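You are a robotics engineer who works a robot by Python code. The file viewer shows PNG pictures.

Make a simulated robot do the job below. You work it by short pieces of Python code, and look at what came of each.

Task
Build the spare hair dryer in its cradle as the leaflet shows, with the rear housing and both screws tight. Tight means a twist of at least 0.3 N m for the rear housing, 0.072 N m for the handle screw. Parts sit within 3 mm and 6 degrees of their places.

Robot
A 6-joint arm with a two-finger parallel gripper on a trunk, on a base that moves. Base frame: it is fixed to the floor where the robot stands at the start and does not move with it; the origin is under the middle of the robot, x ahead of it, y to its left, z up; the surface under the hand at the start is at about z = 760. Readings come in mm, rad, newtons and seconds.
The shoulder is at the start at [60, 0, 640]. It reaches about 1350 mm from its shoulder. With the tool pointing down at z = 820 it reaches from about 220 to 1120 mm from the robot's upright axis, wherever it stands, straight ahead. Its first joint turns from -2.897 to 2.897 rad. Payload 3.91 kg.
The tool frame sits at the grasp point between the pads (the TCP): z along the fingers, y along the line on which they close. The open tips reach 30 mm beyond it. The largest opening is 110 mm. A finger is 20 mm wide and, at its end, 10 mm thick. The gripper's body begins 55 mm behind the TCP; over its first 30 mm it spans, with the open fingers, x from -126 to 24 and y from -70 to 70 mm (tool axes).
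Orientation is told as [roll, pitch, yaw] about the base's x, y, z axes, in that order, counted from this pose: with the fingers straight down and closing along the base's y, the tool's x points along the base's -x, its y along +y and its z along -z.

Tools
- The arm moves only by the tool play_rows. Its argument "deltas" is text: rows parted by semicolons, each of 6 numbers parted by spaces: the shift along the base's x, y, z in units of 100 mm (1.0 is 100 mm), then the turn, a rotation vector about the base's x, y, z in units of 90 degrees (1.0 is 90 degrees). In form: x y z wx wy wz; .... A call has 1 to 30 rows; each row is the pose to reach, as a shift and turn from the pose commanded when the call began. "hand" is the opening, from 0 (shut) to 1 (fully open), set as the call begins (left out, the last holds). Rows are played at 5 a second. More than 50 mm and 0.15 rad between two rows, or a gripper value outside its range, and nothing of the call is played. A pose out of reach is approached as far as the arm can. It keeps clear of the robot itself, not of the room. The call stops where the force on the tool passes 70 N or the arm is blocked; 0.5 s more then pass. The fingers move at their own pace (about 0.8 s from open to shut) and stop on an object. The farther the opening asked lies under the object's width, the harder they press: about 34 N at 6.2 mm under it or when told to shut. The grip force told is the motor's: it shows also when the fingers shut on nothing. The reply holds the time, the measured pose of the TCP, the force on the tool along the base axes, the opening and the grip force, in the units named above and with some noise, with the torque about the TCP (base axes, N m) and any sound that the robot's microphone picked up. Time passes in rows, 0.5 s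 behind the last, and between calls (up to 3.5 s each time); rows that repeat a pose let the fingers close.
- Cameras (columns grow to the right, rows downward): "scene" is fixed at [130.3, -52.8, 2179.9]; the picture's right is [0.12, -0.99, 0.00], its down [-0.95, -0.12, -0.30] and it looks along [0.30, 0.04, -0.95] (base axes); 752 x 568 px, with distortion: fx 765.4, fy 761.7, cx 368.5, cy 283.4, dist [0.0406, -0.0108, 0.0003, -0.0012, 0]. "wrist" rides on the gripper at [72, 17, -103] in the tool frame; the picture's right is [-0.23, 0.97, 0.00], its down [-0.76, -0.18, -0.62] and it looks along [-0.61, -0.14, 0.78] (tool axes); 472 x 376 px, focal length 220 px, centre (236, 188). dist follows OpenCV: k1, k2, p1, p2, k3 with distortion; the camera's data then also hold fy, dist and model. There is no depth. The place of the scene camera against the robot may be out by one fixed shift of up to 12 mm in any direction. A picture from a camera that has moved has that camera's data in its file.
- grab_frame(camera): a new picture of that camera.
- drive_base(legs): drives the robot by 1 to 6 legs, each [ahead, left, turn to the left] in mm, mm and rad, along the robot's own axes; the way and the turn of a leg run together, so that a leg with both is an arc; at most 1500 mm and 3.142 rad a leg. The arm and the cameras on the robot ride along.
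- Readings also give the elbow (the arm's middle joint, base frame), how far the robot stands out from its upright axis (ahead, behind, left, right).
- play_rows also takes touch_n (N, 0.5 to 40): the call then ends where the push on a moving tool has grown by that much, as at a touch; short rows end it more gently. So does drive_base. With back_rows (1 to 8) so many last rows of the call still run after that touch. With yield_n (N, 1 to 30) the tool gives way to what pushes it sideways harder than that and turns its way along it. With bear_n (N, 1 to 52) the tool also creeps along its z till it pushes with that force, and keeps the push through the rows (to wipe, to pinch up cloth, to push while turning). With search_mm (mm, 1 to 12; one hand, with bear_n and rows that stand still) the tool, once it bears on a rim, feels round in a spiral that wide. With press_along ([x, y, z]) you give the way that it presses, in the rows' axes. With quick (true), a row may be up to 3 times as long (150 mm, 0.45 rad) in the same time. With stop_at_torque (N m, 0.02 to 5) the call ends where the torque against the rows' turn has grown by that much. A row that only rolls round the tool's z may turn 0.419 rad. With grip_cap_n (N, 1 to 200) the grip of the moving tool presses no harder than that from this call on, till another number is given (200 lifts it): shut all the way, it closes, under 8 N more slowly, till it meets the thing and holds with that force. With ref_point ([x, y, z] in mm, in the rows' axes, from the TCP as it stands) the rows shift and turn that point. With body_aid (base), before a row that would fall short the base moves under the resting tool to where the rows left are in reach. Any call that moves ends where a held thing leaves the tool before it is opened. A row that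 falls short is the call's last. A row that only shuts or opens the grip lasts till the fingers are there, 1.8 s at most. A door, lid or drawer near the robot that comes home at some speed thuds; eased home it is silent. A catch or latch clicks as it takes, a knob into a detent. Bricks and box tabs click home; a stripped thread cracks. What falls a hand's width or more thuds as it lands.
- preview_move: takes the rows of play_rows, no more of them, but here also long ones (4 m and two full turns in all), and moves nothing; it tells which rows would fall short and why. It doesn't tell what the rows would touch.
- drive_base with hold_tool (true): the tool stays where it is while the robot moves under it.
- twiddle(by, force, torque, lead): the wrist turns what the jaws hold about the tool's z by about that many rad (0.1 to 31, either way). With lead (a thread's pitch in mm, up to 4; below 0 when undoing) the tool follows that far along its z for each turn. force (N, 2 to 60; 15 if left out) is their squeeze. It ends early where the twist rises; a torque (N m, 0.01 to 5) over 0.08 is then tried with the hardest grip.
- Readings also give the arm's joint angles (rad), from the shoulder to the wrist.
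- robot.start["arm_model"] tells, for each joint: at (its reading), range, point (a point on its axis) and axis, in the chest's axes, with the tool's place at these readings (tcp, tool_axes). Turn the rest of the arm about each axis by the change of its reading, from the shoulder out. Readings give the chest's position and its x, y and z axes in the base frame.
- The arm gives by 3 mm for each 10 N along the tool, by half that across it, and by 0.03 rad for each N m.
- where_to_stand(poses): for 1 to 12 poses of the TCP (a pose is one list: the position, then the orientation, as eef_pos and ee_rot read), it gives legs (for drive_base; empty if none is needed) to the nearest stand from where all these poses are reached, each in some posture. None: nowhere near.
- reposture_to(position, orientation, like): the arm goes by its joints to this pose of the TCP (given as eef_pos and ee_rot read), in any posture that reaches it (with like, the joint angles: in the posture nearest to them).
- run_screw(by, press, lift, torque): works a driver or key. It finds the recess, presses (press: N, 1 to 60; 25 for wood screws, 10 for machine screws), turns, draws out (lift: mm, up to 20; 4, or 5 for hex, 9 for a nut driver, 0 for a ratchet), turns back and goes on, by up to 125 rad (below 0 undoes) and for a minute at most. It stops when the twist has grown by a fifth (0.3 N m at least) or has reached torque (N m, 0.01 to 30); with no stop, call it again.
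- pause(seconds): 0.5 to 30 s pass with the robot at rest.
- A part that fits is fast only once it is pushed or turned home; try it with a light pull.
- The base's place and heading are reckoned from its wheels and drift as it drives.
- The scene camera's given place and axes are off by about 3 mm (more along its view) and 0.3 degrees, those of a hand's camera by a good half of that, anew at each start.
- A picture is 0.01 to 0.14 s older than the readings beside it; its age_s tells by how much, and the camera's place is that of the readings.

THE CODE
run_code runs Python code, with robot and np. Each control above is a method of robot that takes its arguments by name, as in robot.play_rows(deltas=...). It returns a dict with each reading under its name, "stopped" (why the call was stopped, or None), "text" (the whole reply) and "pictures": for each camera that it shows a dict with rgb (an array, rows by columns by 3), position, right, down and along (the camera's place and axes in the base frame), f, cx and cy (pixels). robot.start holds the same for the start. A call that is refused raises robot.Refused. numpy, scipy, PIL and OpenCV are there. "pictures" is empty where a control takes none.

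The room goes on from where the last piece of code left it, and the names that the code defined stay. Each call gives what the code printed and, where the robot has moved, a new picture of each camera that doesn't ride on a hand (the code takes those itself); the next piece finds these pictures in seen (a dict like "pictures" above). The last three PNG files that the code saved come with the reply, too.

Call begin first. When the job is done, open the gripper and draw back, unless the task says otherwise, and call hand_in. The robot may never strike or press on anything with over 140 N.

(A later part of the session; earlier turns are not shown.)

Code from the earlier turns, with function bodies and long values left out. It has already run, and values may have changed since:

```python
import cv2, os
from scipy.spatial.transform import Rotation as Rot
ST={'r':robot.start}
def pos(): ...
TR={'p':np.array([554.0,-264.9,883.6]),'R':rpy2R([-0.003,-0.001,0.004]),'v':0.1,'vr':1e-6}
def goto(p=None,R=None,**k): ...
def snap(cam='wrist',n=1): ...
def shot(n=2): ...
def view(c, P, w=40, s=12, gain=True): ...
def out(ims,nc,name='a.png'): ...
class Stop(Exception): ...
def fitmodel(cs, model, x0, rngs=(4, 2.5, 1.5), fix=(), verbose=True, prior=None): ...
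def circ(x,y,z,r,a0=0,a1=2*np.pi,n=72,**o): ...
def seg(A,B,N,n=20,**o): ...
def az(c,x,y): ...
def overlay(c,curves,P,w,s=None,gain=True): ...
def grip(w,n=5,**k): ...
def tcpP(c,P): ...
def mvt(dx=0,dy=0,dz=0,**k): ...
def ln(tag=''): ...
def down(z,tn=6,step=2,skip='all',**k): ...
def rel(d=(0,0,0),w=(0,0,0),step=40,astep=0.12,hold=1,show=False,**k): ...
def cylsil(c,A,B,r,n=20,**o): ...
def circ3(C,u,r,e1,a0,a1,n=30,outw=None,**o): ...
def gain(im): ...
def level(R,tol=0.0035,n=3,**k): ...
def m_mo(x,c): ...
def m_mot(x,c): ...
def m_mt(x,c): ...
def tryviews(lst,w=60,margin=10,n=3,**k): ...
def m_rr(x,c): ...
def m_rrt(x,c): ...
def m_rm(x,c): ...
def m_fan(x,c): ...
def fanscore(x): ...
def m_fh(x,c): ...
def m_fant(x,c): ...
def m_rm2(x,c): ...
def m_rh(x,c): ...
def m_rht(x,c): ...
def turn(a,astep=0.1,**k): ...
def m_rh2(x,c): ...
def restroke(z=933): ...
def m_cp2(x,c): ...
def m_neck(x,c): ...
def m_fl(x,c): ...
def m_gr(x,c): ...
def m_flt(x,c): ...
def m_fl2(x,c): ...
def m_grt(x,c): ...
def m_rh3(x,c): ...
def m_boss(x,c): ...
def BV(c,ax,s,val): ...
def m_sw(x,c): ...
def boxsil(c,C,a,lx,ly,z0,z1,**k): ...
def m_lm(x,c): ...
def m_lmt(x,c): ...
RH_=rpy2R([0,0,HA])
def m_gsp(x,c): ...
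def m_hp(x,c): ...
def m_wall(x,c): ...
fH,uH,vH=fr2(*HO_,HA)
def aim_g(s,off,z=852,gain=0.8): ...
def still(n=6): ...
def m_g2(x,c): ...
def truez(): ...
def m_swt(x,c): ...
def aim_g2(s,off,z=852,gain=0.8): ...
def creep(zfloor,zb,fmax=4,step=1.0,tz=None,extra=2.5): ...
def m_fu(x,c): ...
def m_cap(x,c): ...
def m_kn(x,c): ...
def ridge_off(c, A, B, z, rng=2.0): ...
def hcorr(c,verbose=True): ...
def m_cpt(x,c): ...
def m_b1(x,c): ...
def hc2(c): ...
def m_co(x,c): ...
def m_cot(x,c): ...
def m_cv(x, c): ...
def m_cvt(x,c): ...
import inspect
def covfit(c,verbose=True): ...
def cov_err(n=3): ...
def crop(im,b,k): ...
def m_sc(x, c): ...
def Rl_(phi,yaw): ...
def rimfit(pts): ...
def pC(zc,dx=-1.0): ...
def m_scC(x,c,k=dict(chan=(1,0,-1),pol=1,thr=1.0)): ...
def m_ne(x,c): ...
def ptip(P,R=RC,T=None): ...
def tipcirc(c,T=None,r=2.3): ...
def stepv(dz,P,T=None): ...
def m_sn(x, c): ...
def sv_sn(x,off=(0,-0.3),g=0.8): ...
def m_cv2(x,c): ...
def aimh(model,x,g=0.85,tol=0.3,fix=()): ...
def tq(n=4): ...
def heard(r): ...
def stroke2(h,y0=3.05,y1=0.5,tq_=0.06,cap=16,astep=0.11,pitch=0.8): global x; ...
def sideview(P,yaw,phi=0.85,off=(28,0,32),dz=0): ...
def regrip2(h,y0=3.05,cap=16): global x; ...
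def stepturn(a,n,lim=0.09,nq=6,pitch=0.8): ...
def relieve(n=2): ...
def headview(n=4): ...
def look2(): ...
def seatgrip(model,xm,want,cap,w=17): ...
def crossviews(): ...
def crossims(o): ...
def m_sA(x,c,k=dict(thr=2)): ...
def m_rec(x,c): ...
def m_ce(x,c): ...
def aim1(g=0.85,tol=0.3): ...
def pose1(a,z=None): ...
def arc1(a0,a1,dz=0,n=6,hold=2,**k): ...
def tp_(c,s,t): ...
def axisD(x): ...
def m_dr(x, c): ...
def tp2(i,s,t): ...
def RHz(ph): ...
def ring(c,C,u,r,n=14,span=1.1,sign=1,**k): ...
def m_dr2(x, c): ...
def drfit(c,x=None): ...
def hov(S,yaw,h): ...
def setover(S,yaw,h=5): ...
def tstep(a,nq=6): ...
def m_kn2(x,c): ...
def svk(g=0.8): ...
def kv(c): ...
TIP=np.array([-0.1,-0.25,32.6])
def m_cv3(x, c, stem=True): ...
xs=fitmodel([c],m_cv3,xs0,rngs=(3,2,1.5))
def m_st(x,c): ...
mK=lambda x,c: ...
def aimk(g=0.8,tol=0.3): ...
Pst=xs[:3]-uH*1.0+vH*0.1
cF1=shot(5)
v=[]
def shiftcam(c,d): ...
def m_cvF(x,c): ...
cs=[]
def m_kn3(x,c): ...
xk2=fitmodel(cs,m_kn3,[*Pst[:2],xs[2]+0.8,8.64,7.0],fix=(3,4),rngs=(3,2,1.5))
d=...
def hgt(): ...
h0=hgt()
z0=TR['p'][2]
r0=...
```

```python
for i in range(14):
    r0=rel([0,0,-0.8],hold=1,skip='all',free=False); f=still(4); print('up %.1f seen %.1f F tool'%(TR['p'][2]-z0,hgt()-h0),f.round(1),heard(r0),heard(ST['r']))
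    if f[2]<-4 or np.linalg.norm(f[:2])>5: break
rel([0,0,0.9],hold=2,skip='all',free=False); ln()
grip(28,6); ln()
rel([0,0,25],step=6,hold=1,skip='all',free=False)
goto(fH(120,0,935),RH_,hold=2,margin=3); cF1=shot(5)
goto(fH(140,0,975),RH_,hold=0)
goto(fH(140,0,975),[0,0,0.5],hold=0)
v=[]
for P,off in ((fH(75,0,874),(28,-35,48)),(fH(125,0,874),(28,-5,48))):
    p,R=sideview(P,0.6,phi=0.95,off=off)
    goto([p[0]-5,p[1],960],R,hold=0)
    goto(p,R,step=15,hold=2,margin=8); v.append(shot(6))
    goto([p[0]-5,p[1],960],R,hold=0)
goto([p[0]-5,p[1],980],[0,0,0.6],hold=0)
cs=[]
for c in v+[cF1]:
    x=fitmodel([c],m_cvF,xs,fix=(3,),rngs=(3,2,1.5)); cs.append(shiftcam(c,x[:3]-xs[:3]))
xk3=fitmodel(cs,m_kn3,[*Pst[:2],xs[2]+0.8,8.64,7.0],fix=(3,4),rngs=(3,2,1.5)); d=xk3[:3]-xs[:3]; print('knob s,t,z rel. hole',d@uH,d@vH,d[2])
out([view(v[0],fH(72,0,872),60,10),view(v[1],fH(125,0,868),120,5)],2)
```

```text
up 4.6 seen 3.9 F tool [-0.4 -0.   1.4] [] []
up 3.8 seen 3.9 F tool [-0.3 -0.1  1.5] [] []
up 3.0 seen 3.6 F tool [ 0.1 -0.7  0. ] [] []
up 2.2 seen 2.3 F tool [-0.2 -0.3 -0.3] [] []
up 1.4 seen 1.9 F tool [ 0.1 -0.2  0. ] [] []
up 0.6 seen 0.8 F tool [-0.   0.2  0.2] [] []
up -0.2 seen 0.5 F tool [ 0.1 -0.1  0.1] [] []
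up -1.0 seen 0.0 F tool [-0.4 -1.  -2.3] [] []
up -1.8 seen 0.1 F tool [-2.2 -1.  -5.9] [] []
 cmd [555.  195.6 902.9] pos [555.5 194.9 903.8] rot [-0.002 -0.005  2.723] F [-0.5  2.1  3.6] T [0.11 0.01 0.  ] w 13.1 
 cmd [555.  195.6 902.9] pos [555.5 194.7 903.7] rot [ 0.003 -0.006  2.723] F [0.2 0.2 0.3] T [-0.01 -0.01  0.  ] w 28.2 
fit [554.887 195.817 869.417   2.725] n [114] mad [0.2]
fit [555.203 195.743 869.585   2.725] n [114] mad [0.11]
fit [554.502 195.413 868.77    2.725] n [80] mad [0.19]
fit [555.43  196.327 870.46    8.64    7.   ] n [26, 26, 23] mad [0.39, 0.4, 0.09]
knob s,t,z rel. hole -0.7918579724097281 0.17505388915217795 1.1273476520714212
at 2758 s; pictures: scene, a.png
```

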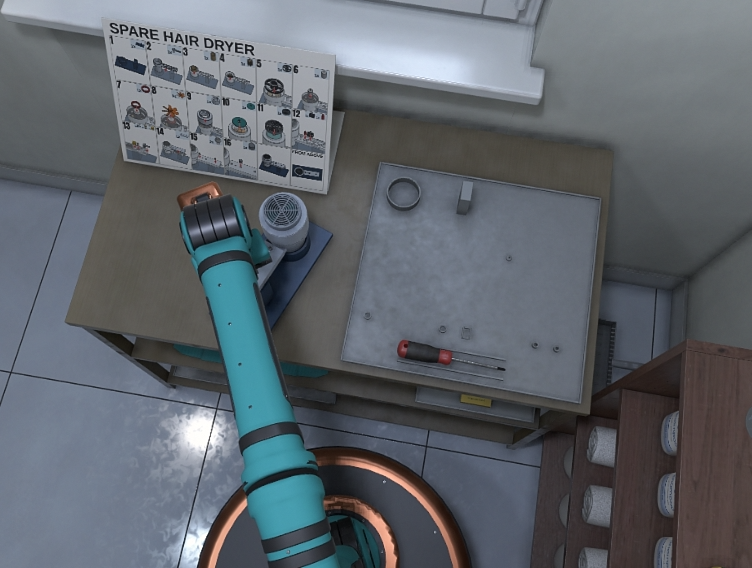

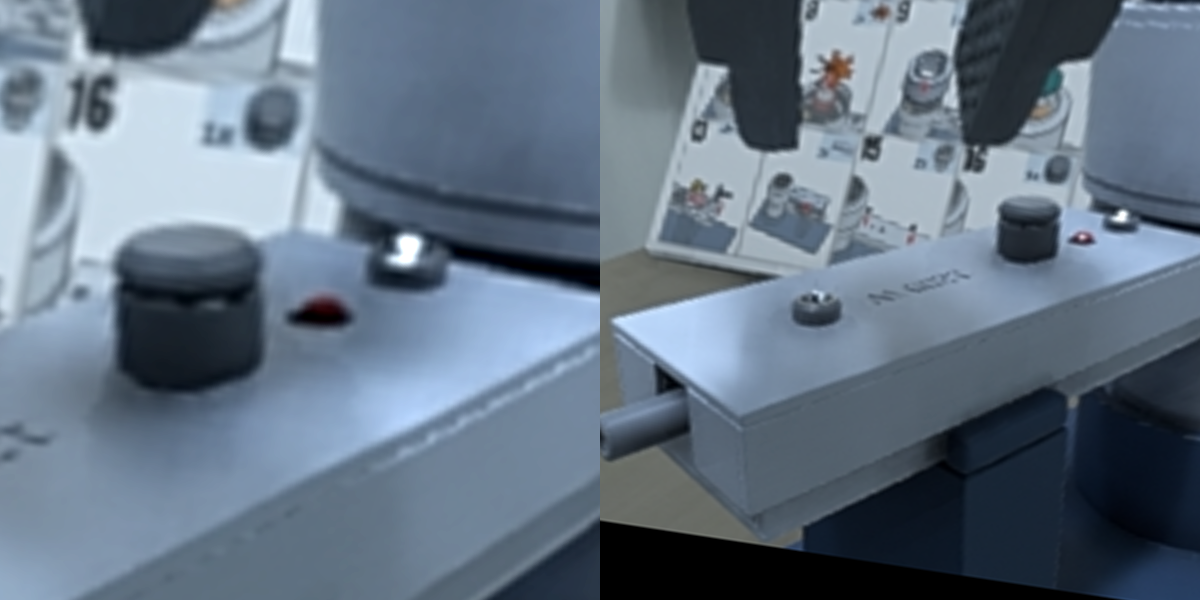

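```python
goto([470,200,1030],[0,0,0.3],hold=0)
grip(110,5,grip_cap_n=200)
vv=tryviews([([500,150,1020],Rl_(0.35,0.35))],margin=20,n=4)
goto([400,0,1100],[0,0,0],hold=0)
goto([330,-60,1150],[0,0,0],hold=3); ln(); print(ST['r']['text'])
cs_=snap('scene',3)
out([robot.start['pictures']['scene']['rgb'],cs_['rgb']],2)
out([cv2.resize(gain(vv[0]['rgb'][::-1,::-1]),(944,752),interpolation=cv2.INTER_CUBIC)],1,'b.png')
```

```text
cmd [ 329.8  -60.2 1150.3] pos [ 328.5  -61.4 1151.6] rot [-0.001 -0.001 -0.003] F [-1.  -0.7  0.5] T [ 0.01  0.02 -0.02] w 109.6 
time_s: 2764.6
eef_pos: [328.5, -61.4, 1151.6]
ee_rot: [-0.001, -0.001, -0.003]
wrist_force: [-0.5, 0.0, 0.8]
mean force: [-1.05, -0.7, 0.53]
torque: [0.01, 0.02, -0.02]
grip_width: 109.6
gripper_force: 0.0
joint angles: [0.22, -0.504, 0.0, 1.834, -0.002, 1.808, -0.218]
elbow: [-182.6, 55.0, 1181.6]
joints allow a turn about the tool's z of: [2.967, -2.443]
robot x, y, heading: [-2.4, -2.6, 0.0]
stands out: [456.0, 305.0, 305.0, 305.0]
chest position: [59.7, 0.6, 639.4]
chest axes: [[1.0, 0.0, -0.0005], [0.0, 1.0, -0.0001], [0.0005, 0.0001, 1.0]]
stops so far: 2, the hardest at 98 N
at 2765 s; pictures: scene, a.png, b.png
```

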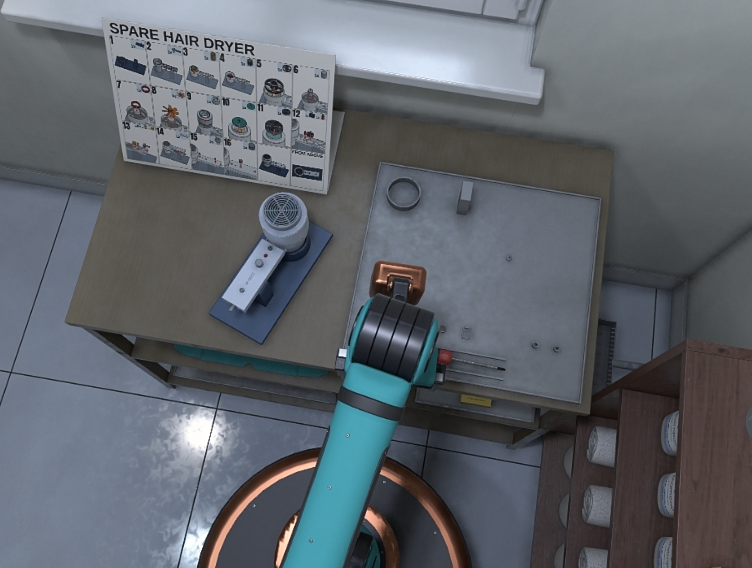

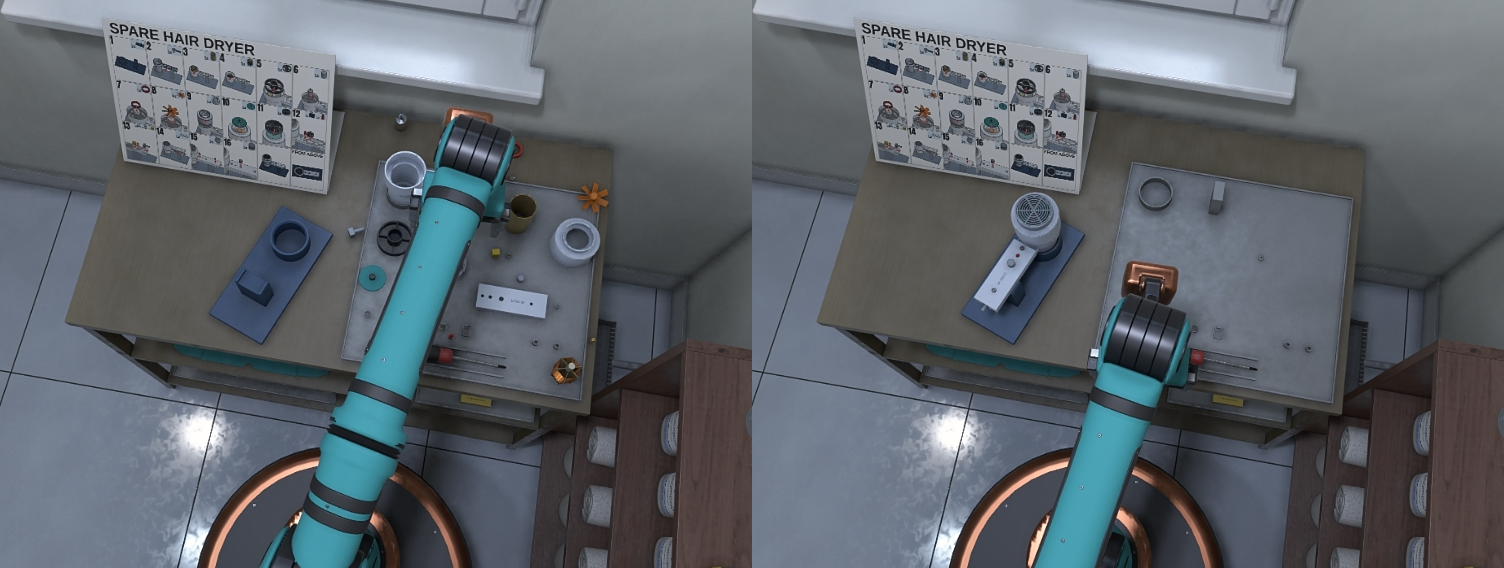

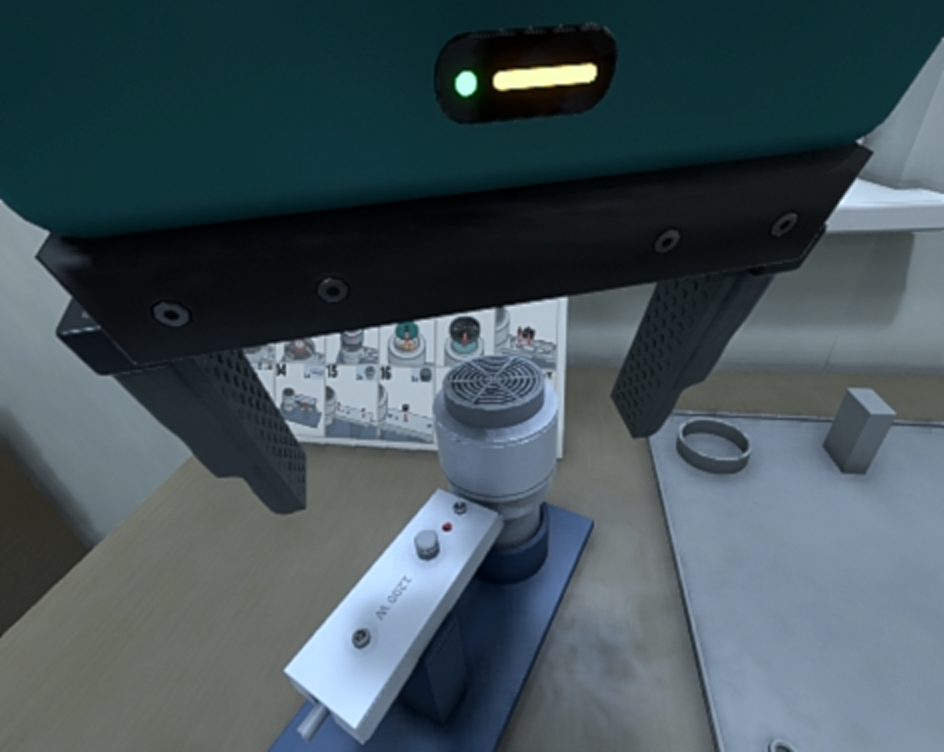

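Request:
hand_in()

```text
Handed in.
```

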